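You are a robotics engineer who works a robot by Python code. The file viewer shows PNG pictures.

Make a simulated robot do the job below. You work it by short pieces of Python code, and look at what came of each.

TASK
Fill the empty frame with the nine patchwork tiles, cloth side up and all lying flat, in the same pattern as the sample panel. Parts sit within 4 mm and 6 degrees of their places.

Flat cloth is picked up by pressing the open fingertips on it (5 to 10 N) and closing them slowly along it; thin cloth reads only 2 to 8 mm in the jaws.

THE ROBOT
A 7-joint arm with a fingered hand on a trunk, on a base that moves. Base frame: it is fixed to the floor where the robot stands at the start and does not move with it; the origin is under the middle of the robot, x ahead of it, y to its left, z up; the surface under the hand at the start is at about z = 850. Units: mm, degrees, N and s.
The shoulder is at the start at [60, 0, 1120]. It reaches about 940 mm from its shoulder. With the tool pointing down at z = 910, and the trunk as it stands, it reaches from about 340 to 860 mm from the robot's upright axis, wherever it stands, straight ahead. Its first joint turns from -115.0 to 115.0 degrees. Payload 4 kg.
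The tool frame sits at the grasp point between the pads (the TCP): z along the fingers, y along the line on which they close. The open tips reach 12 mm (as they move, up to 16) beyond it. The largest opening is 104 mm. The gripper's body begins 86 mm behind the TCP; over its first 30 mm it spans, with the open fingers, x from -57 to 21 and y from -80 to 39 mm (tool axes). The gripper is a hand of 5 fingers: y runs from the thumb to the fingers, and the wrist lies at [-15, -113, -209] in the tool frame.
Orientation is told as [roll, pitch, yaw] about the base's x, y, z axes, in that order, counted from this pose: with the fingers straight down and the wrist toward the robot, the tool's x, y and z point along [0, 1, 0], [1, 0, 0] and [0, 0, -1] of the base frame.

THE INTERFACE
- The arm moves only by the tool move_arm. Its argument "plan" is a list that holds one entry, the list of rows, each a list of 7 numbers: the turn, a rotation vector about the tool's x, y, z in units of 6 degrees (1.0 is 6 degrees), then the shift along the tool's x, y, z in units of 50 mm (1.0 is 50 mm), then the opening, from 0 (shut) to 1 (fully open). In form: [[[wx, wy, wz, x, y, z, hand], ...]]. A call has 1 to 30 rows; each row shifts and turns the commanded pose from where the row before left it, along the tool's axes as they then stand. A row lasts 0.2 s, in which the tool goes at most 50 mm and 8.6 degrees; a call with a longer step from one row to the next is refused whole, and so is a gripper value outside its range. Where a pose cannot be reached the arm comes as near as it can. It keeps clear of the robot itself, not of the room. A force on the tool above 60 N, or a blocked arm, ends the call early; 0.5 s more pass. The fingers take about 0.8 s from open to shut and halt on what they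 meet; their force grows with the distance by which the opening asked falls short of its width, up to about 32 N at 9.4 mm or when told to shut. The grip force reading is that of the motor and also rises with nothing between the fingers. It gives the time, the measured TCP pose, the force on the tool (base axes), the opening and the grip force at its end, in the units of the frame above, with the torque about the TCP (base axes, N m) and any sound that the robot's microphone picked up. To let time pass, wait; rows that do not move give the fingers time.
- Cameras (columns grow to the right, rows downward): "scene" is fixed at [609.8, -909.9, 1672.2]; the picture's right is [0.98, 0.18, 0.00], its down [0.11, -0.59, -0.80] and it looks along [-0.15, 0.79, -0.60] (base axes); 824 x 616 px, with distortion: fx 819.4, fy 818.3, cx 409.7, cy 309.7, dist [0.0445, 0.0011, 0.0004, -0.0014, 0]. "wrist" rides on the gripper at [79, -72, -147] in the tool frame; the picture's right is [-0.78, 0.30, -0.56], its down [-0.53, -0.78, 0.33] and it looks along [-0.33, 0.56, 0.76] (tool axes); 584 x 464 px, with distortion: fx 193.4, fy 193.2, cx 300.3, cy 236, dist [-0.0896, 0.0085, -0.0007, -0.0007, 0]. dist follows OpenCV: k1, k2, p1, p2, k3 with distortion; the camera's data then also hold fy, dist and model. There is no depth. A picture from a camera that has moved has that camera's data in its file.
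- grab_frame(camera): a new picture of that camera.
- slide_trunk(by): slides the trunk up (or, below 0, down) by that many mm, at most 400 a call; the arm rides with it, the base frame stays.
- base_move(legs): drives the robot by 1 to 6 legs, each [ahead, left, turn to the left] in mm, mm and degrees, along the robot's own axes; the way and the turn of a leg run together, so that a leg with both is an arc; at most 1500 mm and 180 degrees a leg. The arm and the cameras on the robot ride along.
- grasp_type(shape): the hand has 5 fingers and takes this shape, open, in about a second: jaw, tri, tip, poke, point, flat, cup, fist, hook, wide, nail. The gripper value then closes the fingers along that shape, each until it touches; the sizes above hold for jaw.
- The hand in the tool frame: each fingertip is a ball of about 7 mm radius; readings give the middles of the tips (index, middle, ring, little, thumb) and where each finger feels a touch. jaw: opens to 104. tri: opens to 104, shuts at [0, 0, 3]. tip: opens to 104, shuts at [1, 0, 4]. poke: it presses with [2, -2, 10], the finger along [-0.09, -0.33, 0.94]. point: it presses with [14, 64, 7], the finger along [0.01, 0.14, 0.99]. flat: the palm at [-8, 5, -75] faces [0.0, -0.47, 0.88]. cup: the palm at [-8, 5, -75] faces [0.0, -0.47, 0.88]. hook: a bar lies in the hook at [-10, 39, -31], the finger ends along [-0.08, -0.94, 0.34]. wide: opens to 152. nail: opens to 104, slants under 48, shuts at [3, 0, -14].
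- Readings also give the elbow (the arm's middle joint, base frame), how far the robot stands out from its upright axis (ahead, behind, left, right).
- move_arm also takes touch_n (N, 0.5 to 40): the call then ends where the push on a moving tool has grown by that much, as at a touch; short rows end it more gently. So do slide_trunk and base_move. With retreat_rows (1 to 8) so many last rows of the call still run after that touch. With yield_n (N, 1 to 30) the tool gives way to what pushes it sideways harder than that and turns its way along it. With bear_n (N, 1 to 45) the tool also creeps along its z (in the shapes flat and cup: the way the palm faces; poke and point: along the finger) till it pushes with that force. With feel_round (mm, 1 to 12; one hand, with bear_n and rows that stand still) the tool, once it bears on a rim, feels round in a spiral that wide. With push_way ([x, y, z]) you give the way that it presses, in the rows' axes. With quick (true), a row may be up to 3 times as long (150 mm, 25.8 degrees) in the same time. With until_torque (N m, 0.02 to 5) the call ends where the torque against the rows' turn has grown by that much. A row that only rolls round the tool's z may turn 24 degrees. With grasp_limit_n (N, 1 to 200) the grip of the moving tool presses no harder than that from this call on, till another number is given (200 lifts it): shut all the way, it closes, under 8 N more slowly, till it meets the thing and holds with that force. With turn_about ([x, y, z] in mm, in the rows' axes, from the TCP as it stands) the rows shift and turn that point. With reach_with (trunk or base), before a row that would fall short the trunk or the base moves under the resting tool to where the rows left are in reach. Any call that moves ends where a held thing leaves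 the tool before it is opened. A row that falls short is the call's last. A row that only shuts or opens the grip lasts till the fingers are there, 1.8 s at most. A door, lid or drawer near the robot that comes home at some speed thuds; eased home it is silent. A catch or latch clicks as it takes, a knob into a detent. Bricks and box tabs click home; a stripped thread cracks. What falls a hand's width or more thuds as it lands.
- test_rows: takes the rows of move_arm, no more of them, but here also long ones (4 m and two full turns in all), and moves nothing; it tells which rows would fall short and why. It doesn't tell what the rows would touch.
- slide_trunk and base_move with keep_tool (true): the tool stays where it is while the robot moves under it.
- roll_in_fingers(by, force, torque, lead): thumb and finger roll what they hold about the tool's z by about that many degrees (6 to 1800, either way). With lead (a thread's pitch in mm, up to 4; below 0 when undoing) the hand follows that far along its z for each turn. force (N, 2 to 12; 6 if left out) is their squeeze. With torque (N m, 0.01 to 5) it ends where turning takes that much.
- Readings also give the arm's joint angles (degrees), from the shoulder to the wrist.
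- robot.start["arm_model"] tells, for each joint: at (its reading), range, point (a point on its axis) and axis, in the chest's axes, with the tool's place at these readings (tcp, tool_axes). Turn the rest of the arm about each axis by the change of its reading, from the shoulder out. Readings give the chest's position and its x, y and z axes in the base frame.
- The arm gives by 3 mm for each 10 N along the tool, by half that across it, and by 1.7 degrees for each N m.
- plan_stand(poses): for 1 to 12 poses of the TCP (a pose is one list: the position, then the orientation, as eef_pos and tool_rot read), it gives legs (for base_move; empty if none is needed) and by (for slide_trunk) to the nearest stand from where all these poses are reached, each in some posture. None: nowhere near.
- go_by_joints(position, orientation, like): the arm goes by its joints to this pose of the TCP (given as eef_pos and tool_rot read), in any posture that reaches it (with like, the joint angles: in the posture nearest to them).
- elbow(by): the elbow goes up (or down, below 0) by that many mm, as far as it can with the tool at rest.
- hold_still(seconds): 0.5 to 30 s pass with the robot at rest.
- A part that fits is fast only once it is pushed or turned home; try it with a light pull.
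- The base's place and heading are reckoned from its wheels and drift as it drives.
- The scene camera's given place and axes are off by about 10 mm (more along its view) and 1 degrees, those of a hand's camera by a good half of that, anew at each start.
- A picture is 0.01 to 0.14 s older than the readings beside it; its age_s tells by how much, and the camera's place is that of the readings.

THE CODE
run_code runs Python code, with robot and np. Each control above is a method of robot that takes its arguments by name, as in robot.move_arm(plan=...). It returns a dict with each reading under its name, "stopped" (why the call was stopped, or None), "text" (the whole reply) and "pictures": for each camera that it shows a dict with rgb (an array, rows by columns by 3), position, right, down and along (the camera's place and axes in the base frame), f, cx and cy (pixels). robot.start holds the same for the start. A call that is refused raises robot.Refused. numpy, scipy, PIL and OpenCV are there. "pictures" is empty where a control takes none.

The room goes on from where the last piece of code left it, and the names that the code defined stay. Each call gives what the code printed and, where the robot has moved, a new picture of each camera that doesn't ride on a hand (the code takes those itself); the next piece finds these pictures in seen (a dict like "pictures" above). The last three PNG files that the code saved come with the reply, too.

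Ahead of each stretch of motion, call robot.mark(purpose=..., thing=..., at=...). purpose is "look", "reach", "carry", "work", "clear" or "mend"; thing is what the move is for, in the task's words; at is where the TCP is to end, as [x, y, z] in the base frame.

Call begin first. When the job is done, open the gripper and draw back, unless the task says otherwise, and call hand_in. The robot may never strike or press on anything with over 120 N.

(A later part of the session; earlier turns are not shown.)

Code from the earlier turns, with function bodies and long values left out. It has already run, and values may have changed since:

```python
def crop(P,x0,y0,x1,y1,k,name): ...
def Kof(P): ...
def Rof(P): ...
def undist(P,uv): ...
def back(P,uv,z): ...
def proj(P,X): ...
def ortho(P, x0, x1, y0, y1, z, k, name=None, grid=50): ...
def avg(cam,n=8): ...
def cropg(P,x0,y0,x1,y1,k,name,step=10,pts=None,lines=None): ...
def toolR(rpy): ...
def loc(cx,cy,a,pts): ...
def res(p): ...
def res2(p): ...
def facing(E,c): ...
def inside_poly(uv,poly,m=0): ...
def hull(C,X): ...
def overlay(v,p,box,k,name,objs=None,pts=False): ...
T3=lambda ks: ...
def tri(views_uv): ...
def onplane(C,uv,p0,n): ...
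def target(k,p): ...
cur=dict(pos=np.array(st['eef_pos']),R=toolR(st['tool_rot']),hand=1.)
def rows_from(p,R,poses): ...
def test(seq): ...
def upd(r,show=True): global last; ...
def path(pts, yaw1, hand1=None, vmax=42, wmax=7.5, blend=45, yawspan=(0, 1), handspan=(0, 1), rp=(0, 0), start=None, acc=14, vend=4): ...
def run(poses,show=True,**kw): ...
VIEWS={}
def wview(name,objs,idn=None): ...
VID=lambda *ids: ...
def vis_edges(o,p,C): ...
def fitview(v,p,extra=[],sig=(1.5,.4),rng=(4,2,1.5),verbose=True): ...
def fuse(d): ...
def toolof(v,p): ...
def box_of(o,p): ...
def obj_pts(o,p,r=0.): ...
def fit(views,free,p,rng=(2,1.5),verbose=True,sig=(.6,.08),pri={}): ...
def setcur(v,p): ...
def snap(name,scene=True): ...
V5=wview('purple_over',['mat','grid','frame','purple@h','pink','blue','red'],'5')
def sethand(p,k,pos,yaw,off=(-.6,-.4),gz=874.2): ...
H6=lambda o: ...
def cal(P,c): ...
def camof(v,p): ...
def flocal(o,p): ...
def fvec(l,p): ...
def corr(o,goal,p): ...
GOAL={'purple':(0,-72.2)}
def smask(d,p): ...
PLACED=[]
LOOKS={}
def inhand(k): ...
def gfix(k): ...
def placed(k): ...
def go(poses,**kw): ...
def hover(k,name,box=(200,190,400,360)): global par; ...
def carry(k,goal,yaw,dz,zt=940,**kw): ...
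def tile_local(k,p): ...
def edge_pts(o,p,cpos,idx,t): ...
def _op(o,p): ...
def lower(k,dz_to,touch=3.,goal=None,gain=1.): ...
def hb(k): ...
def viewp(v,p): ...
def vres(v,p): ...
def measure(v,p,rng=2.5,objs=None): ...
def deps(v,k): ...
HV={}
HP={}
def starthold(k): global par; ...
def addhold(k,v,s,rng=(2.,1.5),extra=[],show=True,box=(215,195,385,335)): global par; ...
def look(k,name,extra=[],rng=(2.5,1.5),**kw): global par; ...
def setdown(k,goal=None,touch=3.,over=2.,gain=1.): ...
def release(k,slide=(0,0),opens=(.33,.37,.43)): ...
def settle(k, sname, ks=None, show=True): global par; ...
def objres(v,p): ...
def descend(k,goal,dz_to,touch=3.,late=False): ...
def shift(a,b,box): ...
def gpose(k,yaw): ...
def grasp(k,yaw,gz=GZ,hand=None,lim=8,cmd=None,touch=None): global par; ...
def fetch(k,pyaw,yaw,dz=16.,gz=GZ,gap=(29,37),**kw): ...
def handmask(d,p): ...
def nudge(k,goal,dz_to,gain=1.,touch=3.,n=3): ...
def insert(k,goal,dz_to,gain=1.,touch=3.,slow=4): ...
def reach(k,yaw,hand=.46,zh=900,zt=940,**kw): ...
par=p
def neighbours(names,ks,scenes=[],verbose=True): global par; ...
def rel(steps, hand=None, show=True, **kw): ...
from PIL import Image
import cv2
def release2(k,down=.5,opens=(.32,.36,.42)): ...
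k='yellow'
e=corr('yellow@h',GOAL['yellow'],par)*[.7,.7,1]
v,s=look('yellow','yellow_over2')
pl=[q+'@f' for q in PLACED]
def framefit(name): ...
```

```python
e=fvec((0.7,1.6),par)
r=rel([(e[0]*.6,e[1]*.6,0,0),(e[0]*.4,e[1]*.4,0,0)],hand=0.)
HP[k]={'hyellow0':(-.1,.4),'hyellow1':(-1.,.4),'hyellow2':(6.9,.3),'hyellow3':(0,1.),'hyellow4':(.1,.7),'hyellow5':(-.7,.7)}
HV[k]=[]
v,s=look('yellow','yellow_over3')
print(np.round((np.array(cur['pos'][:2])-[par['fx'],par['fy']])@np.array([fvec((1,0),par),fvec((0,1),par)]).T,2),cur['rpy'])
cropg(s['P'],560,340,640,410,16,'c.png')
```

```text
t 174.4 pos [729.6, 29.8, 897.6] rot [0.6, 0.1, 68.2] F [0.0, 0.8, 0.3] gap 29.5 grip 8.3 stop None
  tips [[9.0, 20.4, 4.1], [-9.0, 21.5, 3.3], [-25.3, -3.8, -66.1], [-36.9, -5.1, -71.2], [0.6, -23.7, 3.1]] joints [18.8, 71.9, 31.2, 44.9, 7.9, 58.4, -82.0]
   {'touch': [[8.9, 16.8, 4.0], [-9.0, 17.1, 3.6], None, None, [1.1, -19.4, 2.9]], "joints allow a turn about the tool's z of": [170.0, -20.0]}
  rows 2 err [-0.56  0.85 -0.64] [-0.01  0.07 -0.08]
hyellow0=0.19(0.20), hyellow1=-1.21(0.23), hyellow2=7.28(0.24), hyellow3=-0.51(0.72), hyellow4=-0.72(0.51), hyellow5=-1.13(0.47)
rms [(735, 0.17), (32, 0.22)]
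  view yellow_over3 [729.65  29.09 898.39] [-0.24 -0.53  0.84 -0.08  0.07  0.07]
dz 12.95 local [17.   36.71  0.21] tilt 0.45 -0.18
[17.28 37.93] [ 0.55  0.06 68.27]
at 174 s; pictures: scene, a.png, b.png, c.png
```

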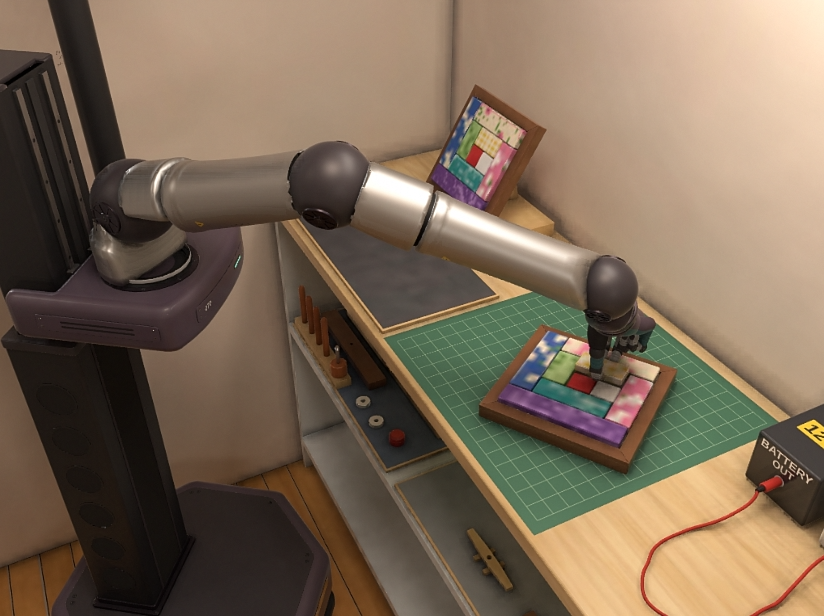

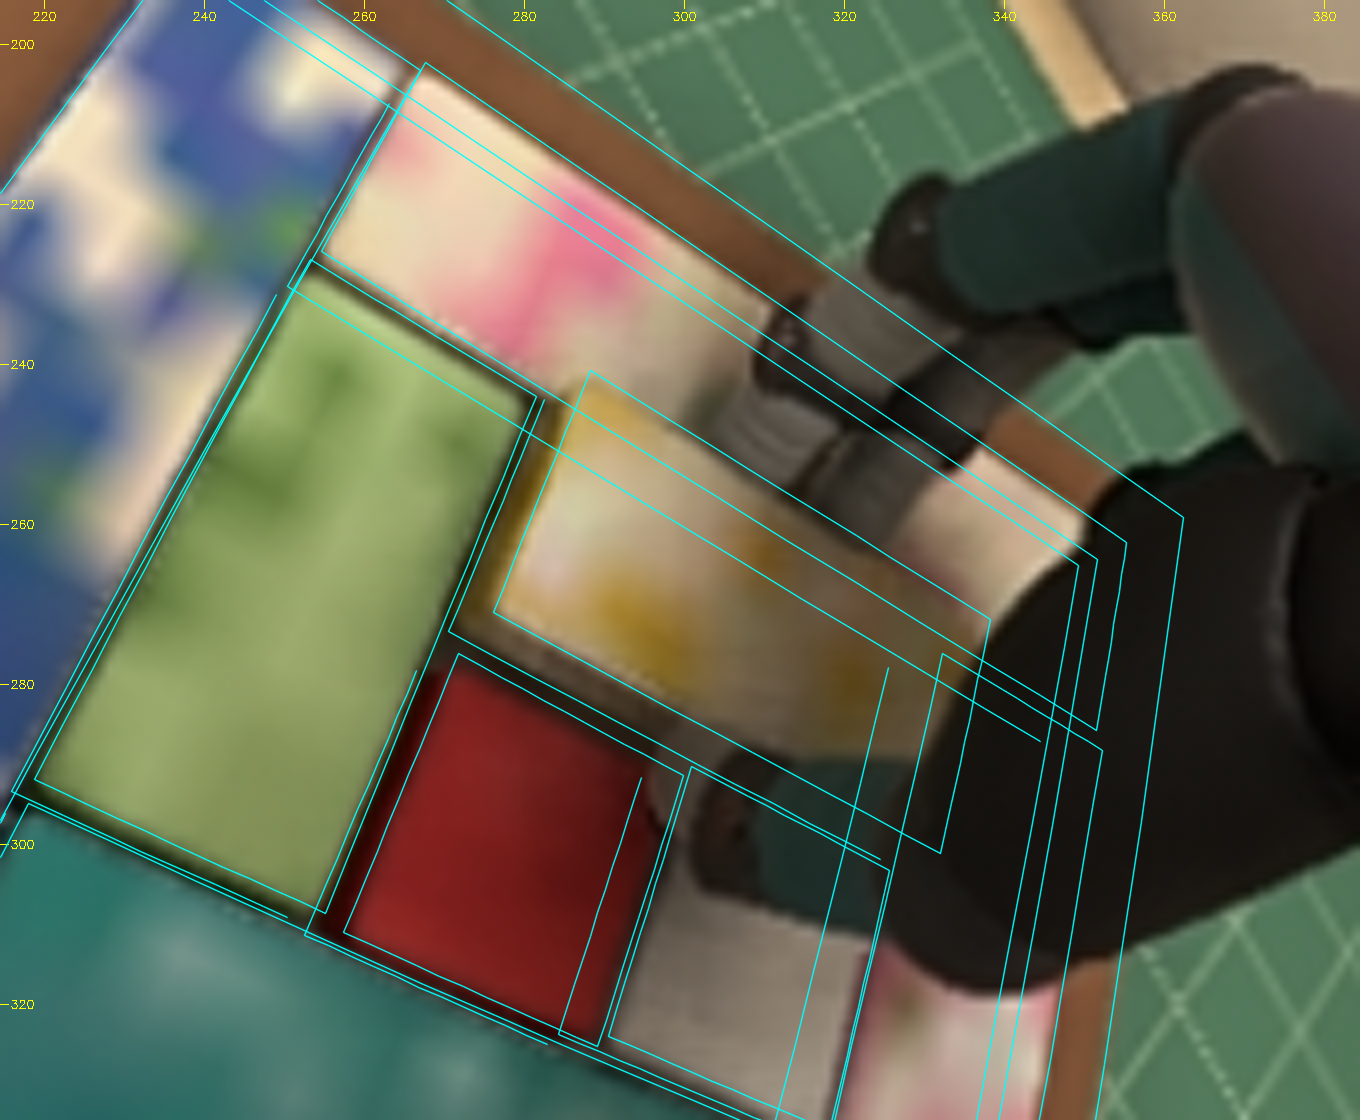

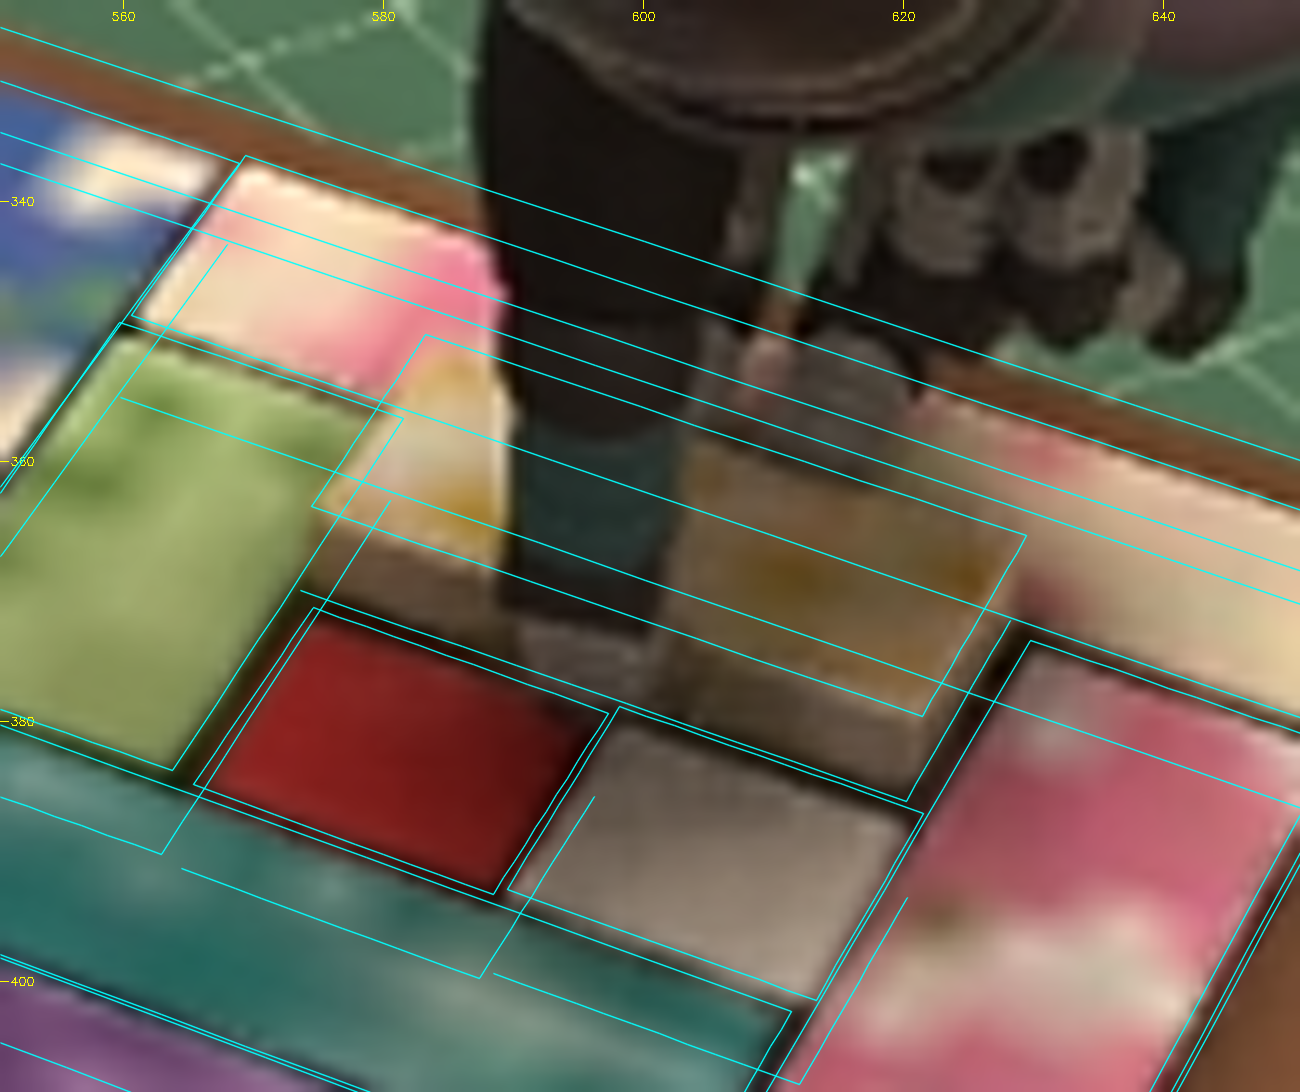

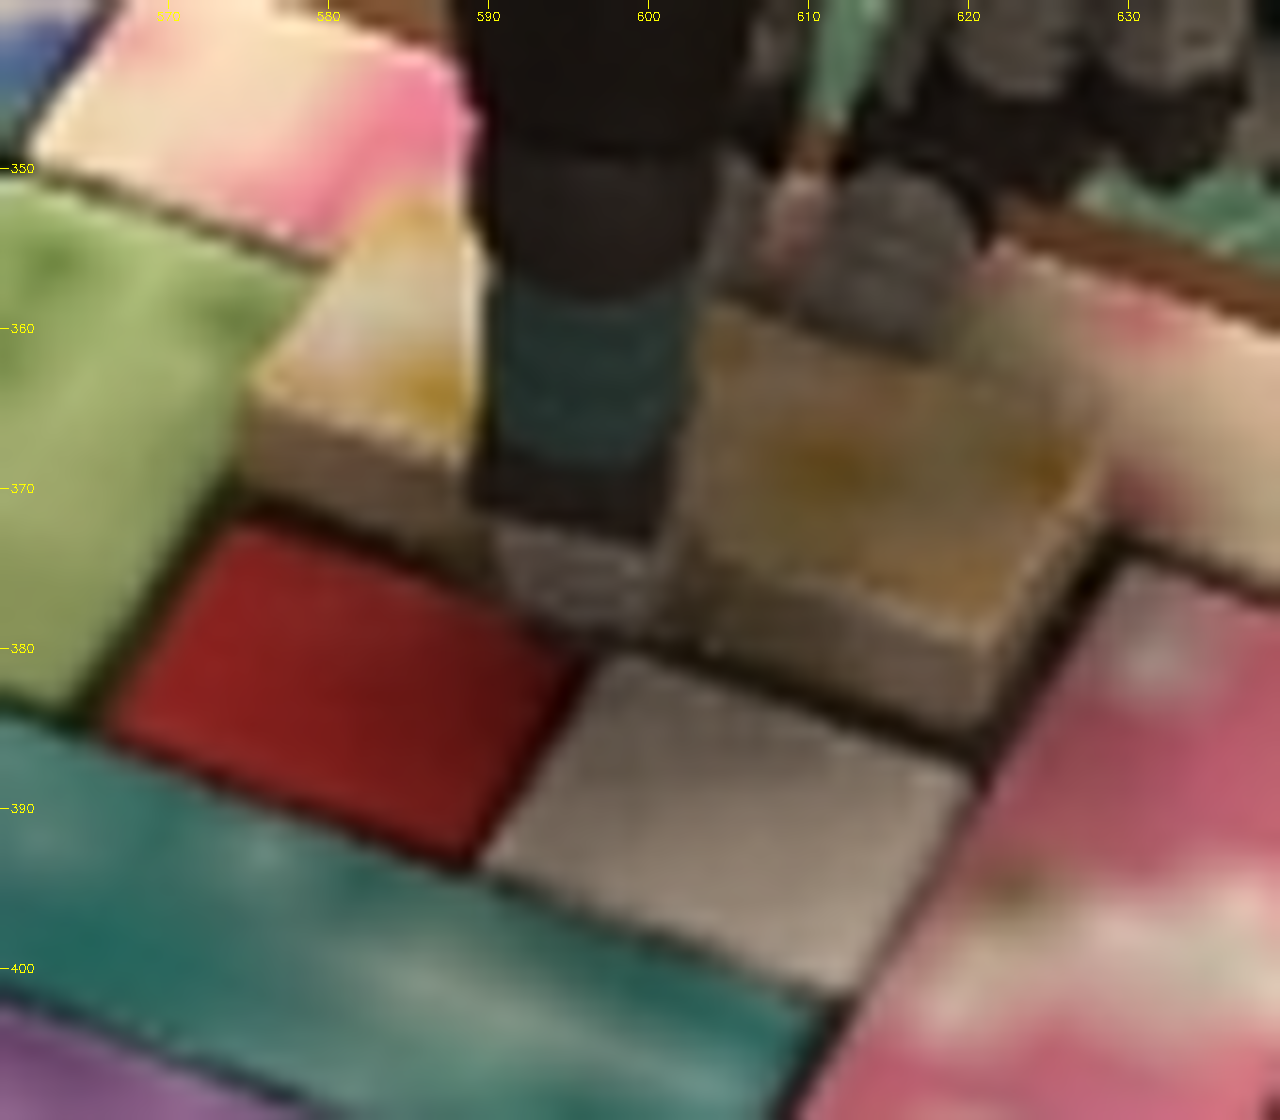

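```python
e=fvec((0.8,0.35),par)
steps=[(e[0]*.7,e[1]*.7,0,0),(e[0]*.3,e[1]*.3,-.3,0)]+[(0,0,-.7,0)]*5
r=rel(steps,hand=0.,touch_n=3.); print(r['moment'])
HV[k]=[]
HP[k]={'hyellow0':(.1,.4),'hyellow1':(-1.1,.5),'hyellow2':(7.1,.4),'hyellow3':(0,1.5),'hyellow4':(-.2,1.),'hyellow5':(-.9,.8)}
v,s=look('yellow','yellow_in')
print(np.round((np.array(cur['pos'][:2])-[par['fx'],par['fy']])@np.array([fvec((1,0),par),fvec((0,1),par)]).T,2),cur['rpy'])
cropg(s['P'],560,340,640,410,16,'c.png')
```

```text
t 176.5 pos [729.9, 29.8, 896.6] rot [0.6, 0.1, 68.2] F [-0.7, -0.6, -0.1] gap 29.9 grip 8.2 stop stopped in row 7: the force on the tool changed by as much as was asked; the commanded pose now lies on the row's line, as far along as the tool got
  tips [[10.3, 20.8, 3.7], [-10.0, 21.0, 4.7], [-25.3, -3.8, -66.1], [-36.9, -5.1, -71.2], [-0.1, -24.9, 4.0]] joints [18.6, 72.2, 31.2, 44.5, 7.9, 58.5, -82.0]
   {'touch': [[9.8, 16.2, 4.1], [-9.7, 18.0, 5.6], None, None, [-0.6, -18.6, 2.8]], "joints allow a turn about the tool's z of": [170.0, -20.0], 'stopped in row 7': "the force on the tool changed by as much as was asked; the commanded pose now lies on the row's line, as far along as the tool got"}
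  rows 7 err [-0.62  0.67  2.01] [-0.02  0.07 -0.07]
[0.01, -0.02, 0.05]
hyellow0=0.06(0.18), hyellow1=-1.69(0.26), hyellow2=7.74(0.30), hyellow3=-1.25(0.88), hyellow4=0.73(0.63), hyellow5=-1.04(0.51)
rms [(746, 0.17), (26, 0.3)]
  view yellow_in [730.79  29.63 896.8 ] [ 0.31  0.12  0.25 -0.03 -0.01  0.01]
dz 10.9 local [17.98 37.15  0.13] tilt 1.24 1.27
[18.14 38.84] [ 0.55  0.03 68.27]
at 176 s; pictures: scene, a.png, b.png, c.png
```

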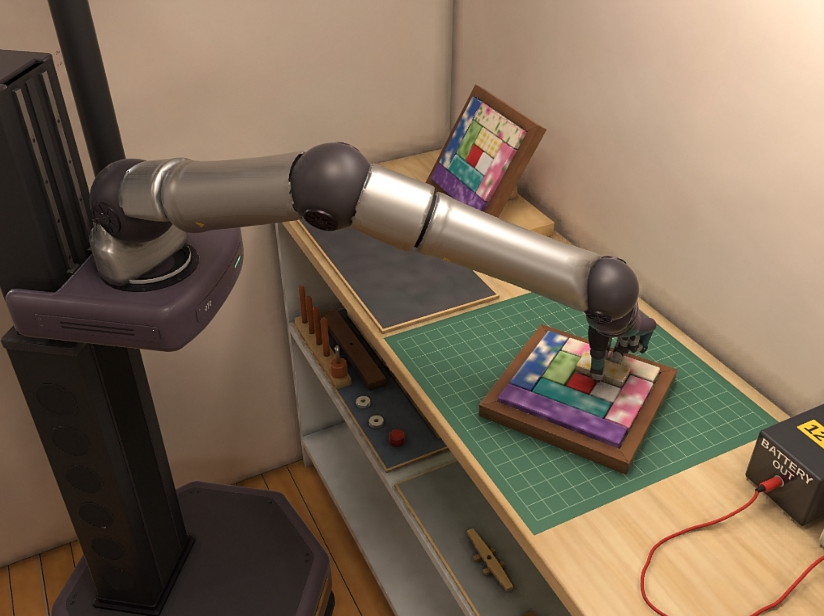

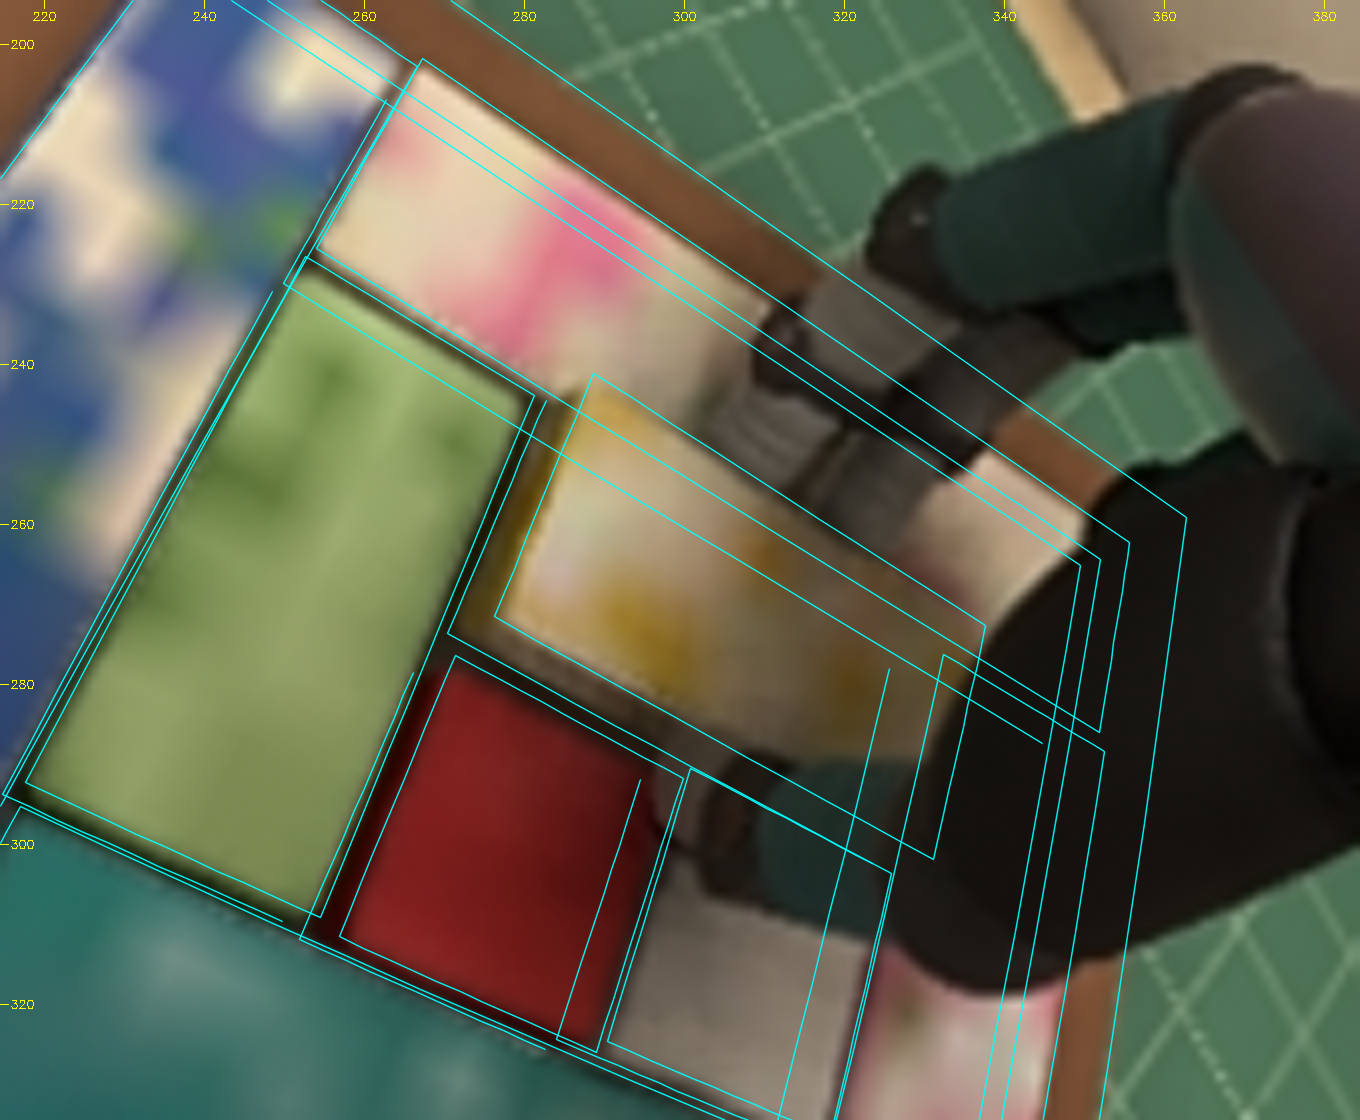

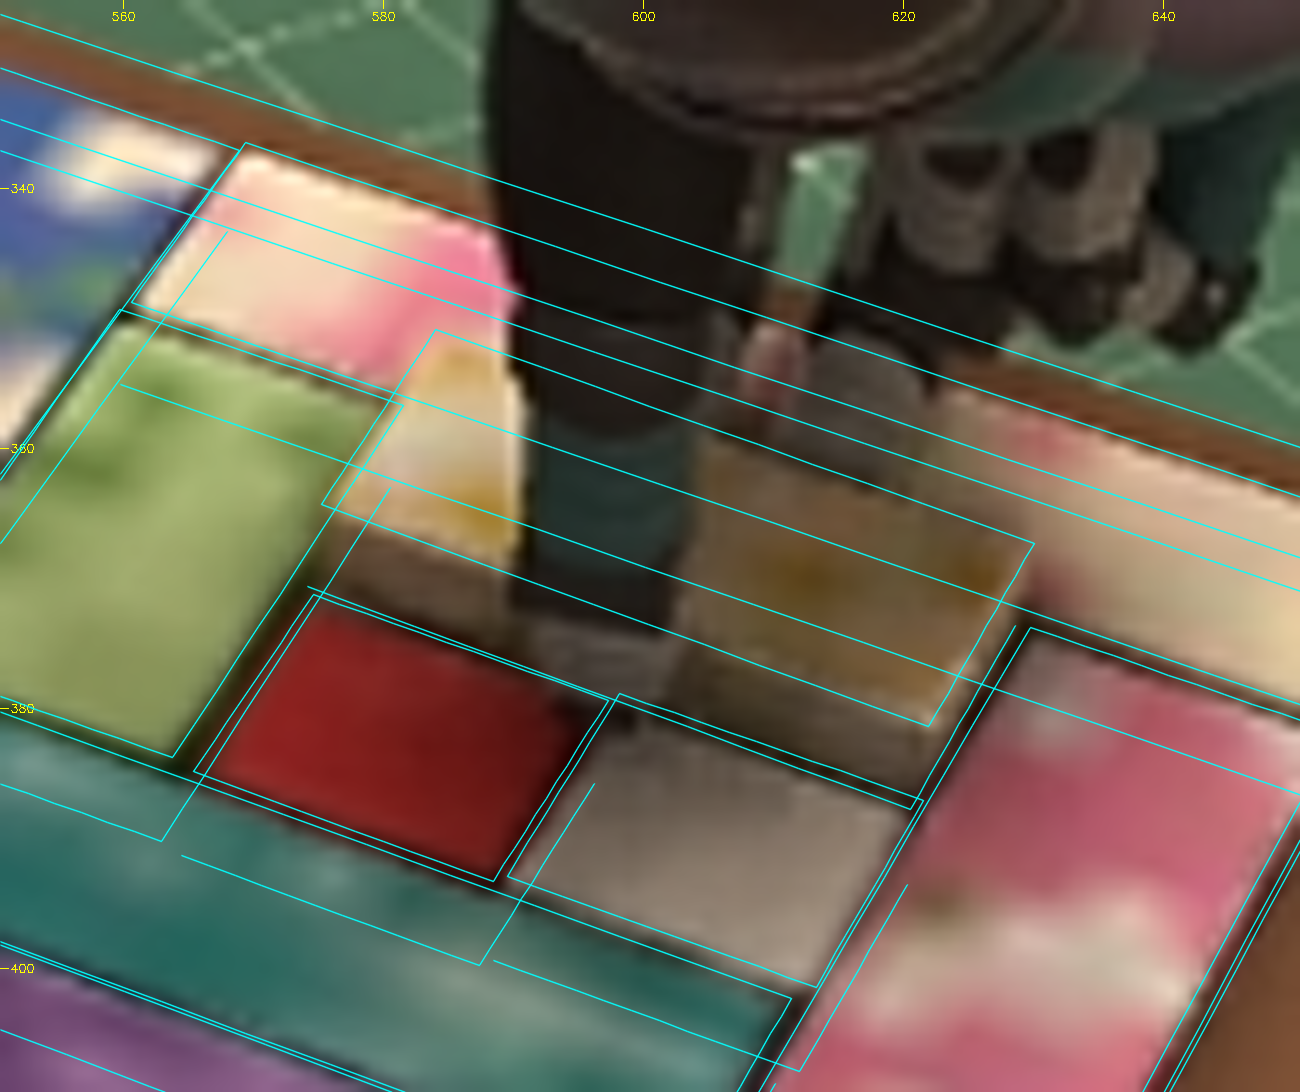

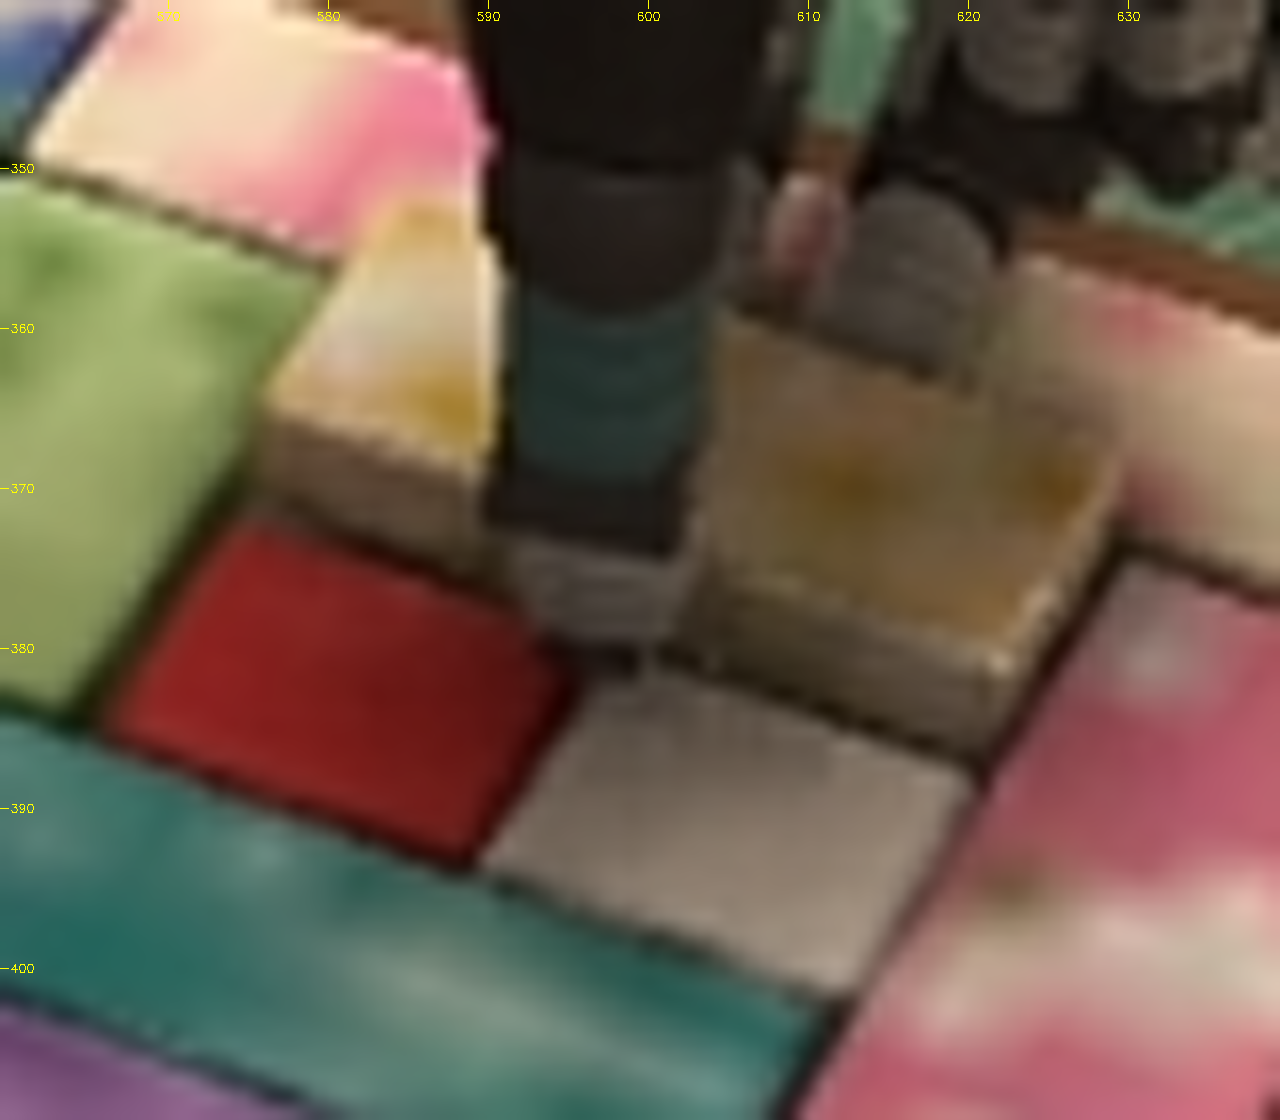

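```python
v,r=release2('yellow')
print([l for l in r['text'].split('\n') if 'sound' in l or 'heard' in l])
cropg(v['P'],205,190,395,350,7,'a.png')
cropg(avg('scene'),485,320,675,465,7,'b.png')
```

```text
t 178.1 pos [731.4, 29.7, 895.5] rot [0.6, 0.1, 68.2] F [-0.6, -0.1, 1.7] gap 46.7 grip 0.0 stop None
  tips [[9.4, 29.0, 4.1], [-9.4, 31.2, 3.7], [-25.4, -7.4, -58.0], [-37.0, -7.1, -64.0], [-0.1, -33.2, 2.4]] joints [18.6, 72.2, 31.2, 44.5, 7.9, 58.4, -81.9]
   {'touch': [None, None, None, None, [3.4, -36.9, 12.0]], "joints allow a turn about the tool's z of": [170.0, -20.0]}
  rows 4 err [ 0.61  0.07 -2.  ] [-0.05  0.08 -0.07]
[]
at 178 s; pictures: scene, a.png, b.png
```

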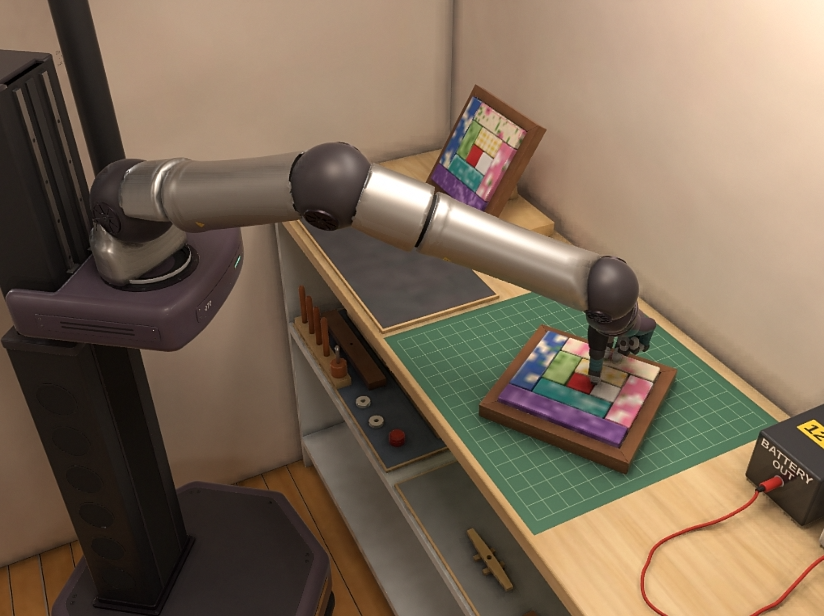

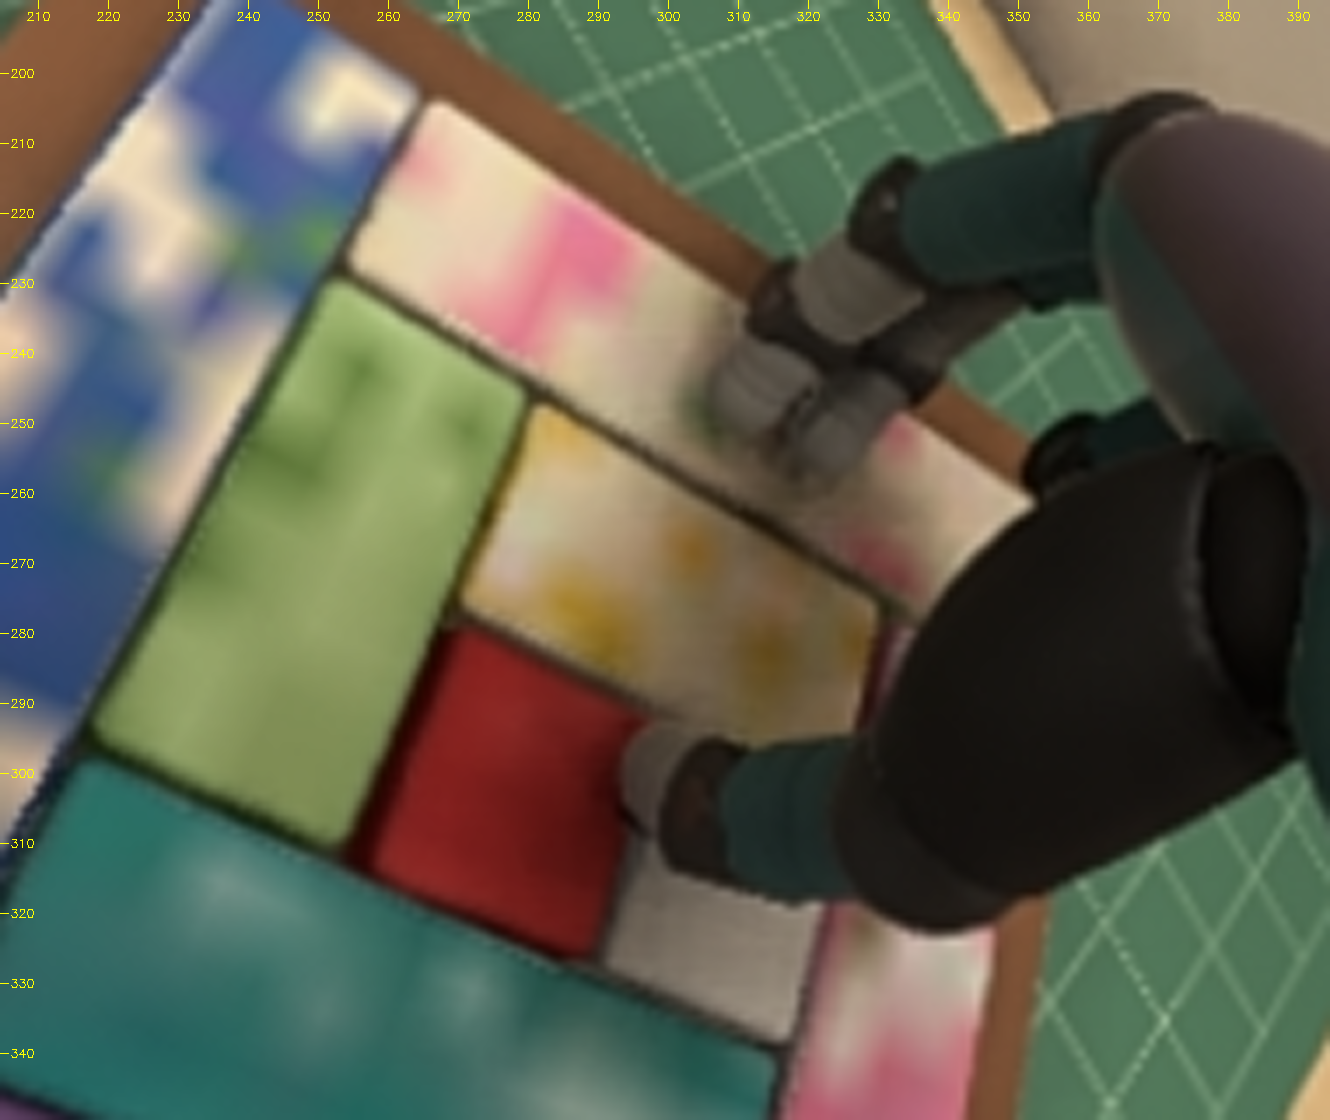

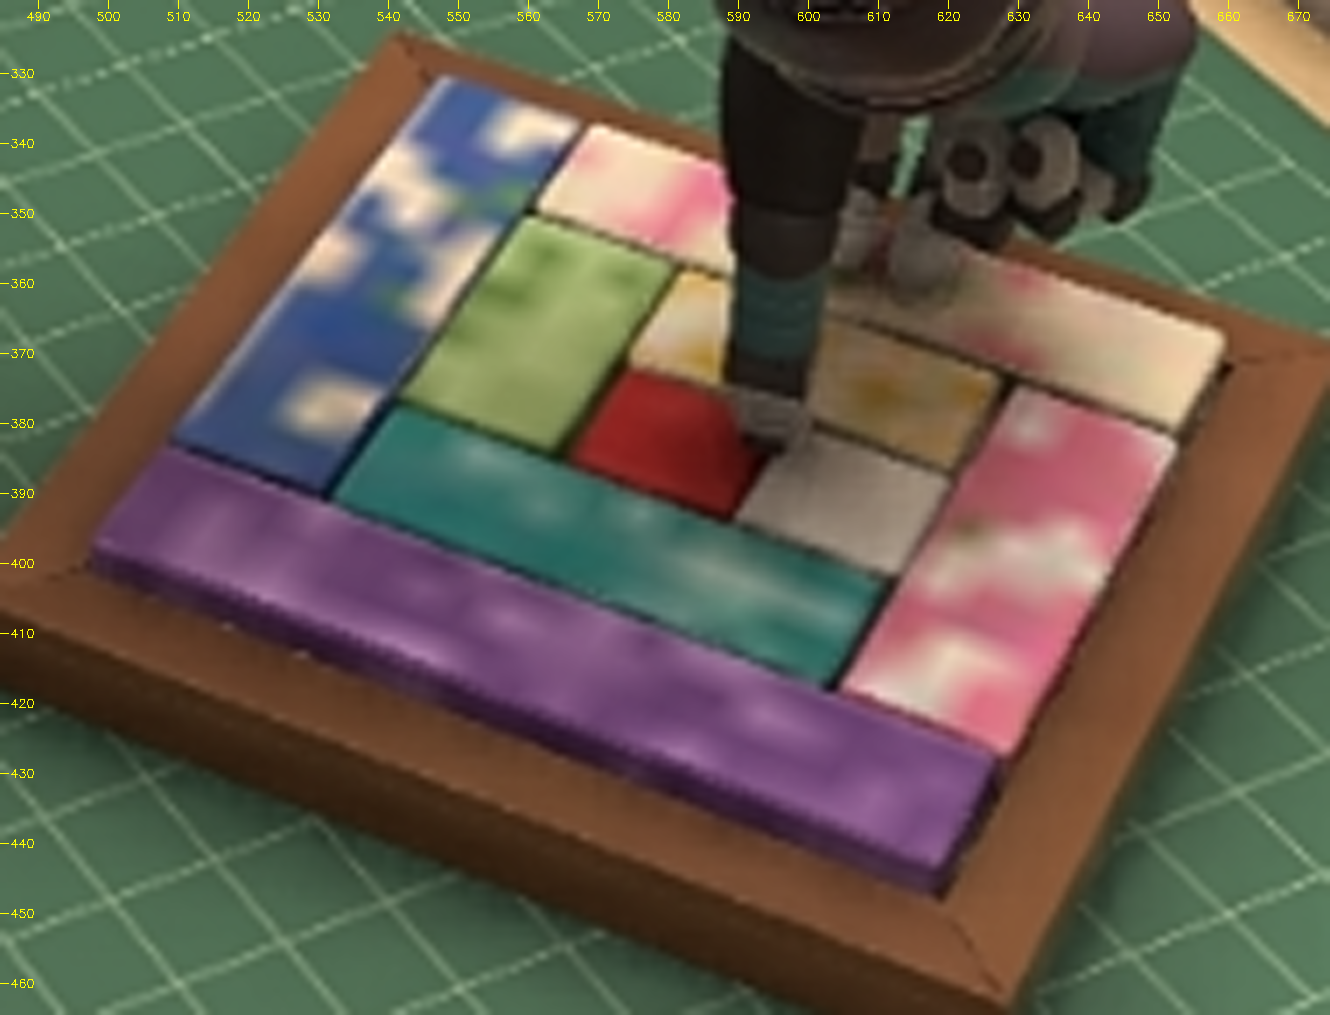

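```python
x,y=cur['pos'][:2]
end=(590.,0.,1010.)
robot.mark(purpose='clear',thing='patchwork frame',at=list(end))
r=go(path([(x,y,965),end],60.,1.0,blend=35,yawspan=(.25,.95),handspan=(.25,.8)))
d=snap('final'); d['elbow']=np.array(last['elbow'])
cropg(d['s'],470,310,690,480,6,'b.png')
cropg(d['s'],415,75,560,245,7,'c.png')
Image.fromarray(cv2.resize(np.asarray(d['w']['rgb']).astype(np.uint8),None,fx=2,fy=2,interpolation=cv2.INTER_CUBIC)).save('a.png')
```

```text
t 180.3 pos [589.1, -0.7, 1008.8] rot [-0.2, -0.1, 60.3] F [-0.2, 0.1, 0.2] gap 104.1 grip 0.1 stop None
  tips [[9.1, 59.3, 3.2], [-7.9, 59.0, 4.1], [-25.5, -7.1, -55.4], [-36.3, -7.6, -61.6], [-0.6, -59.9, 1.9]] joints [38.1, 40.6, 37.7, 88.0, 16.1, 45.4, -81.1]
   {"joints allow a turn about the tool's z of": [240.0, -120.0]}
  rows 8 err [-0.9 -0.7 -1.2] [-0.01 -0.22  0.3 ]
  elbow [240.3, -137.7, 1389.6]
at 180 s; pictures: scene, b.png, c.png, a.png
```

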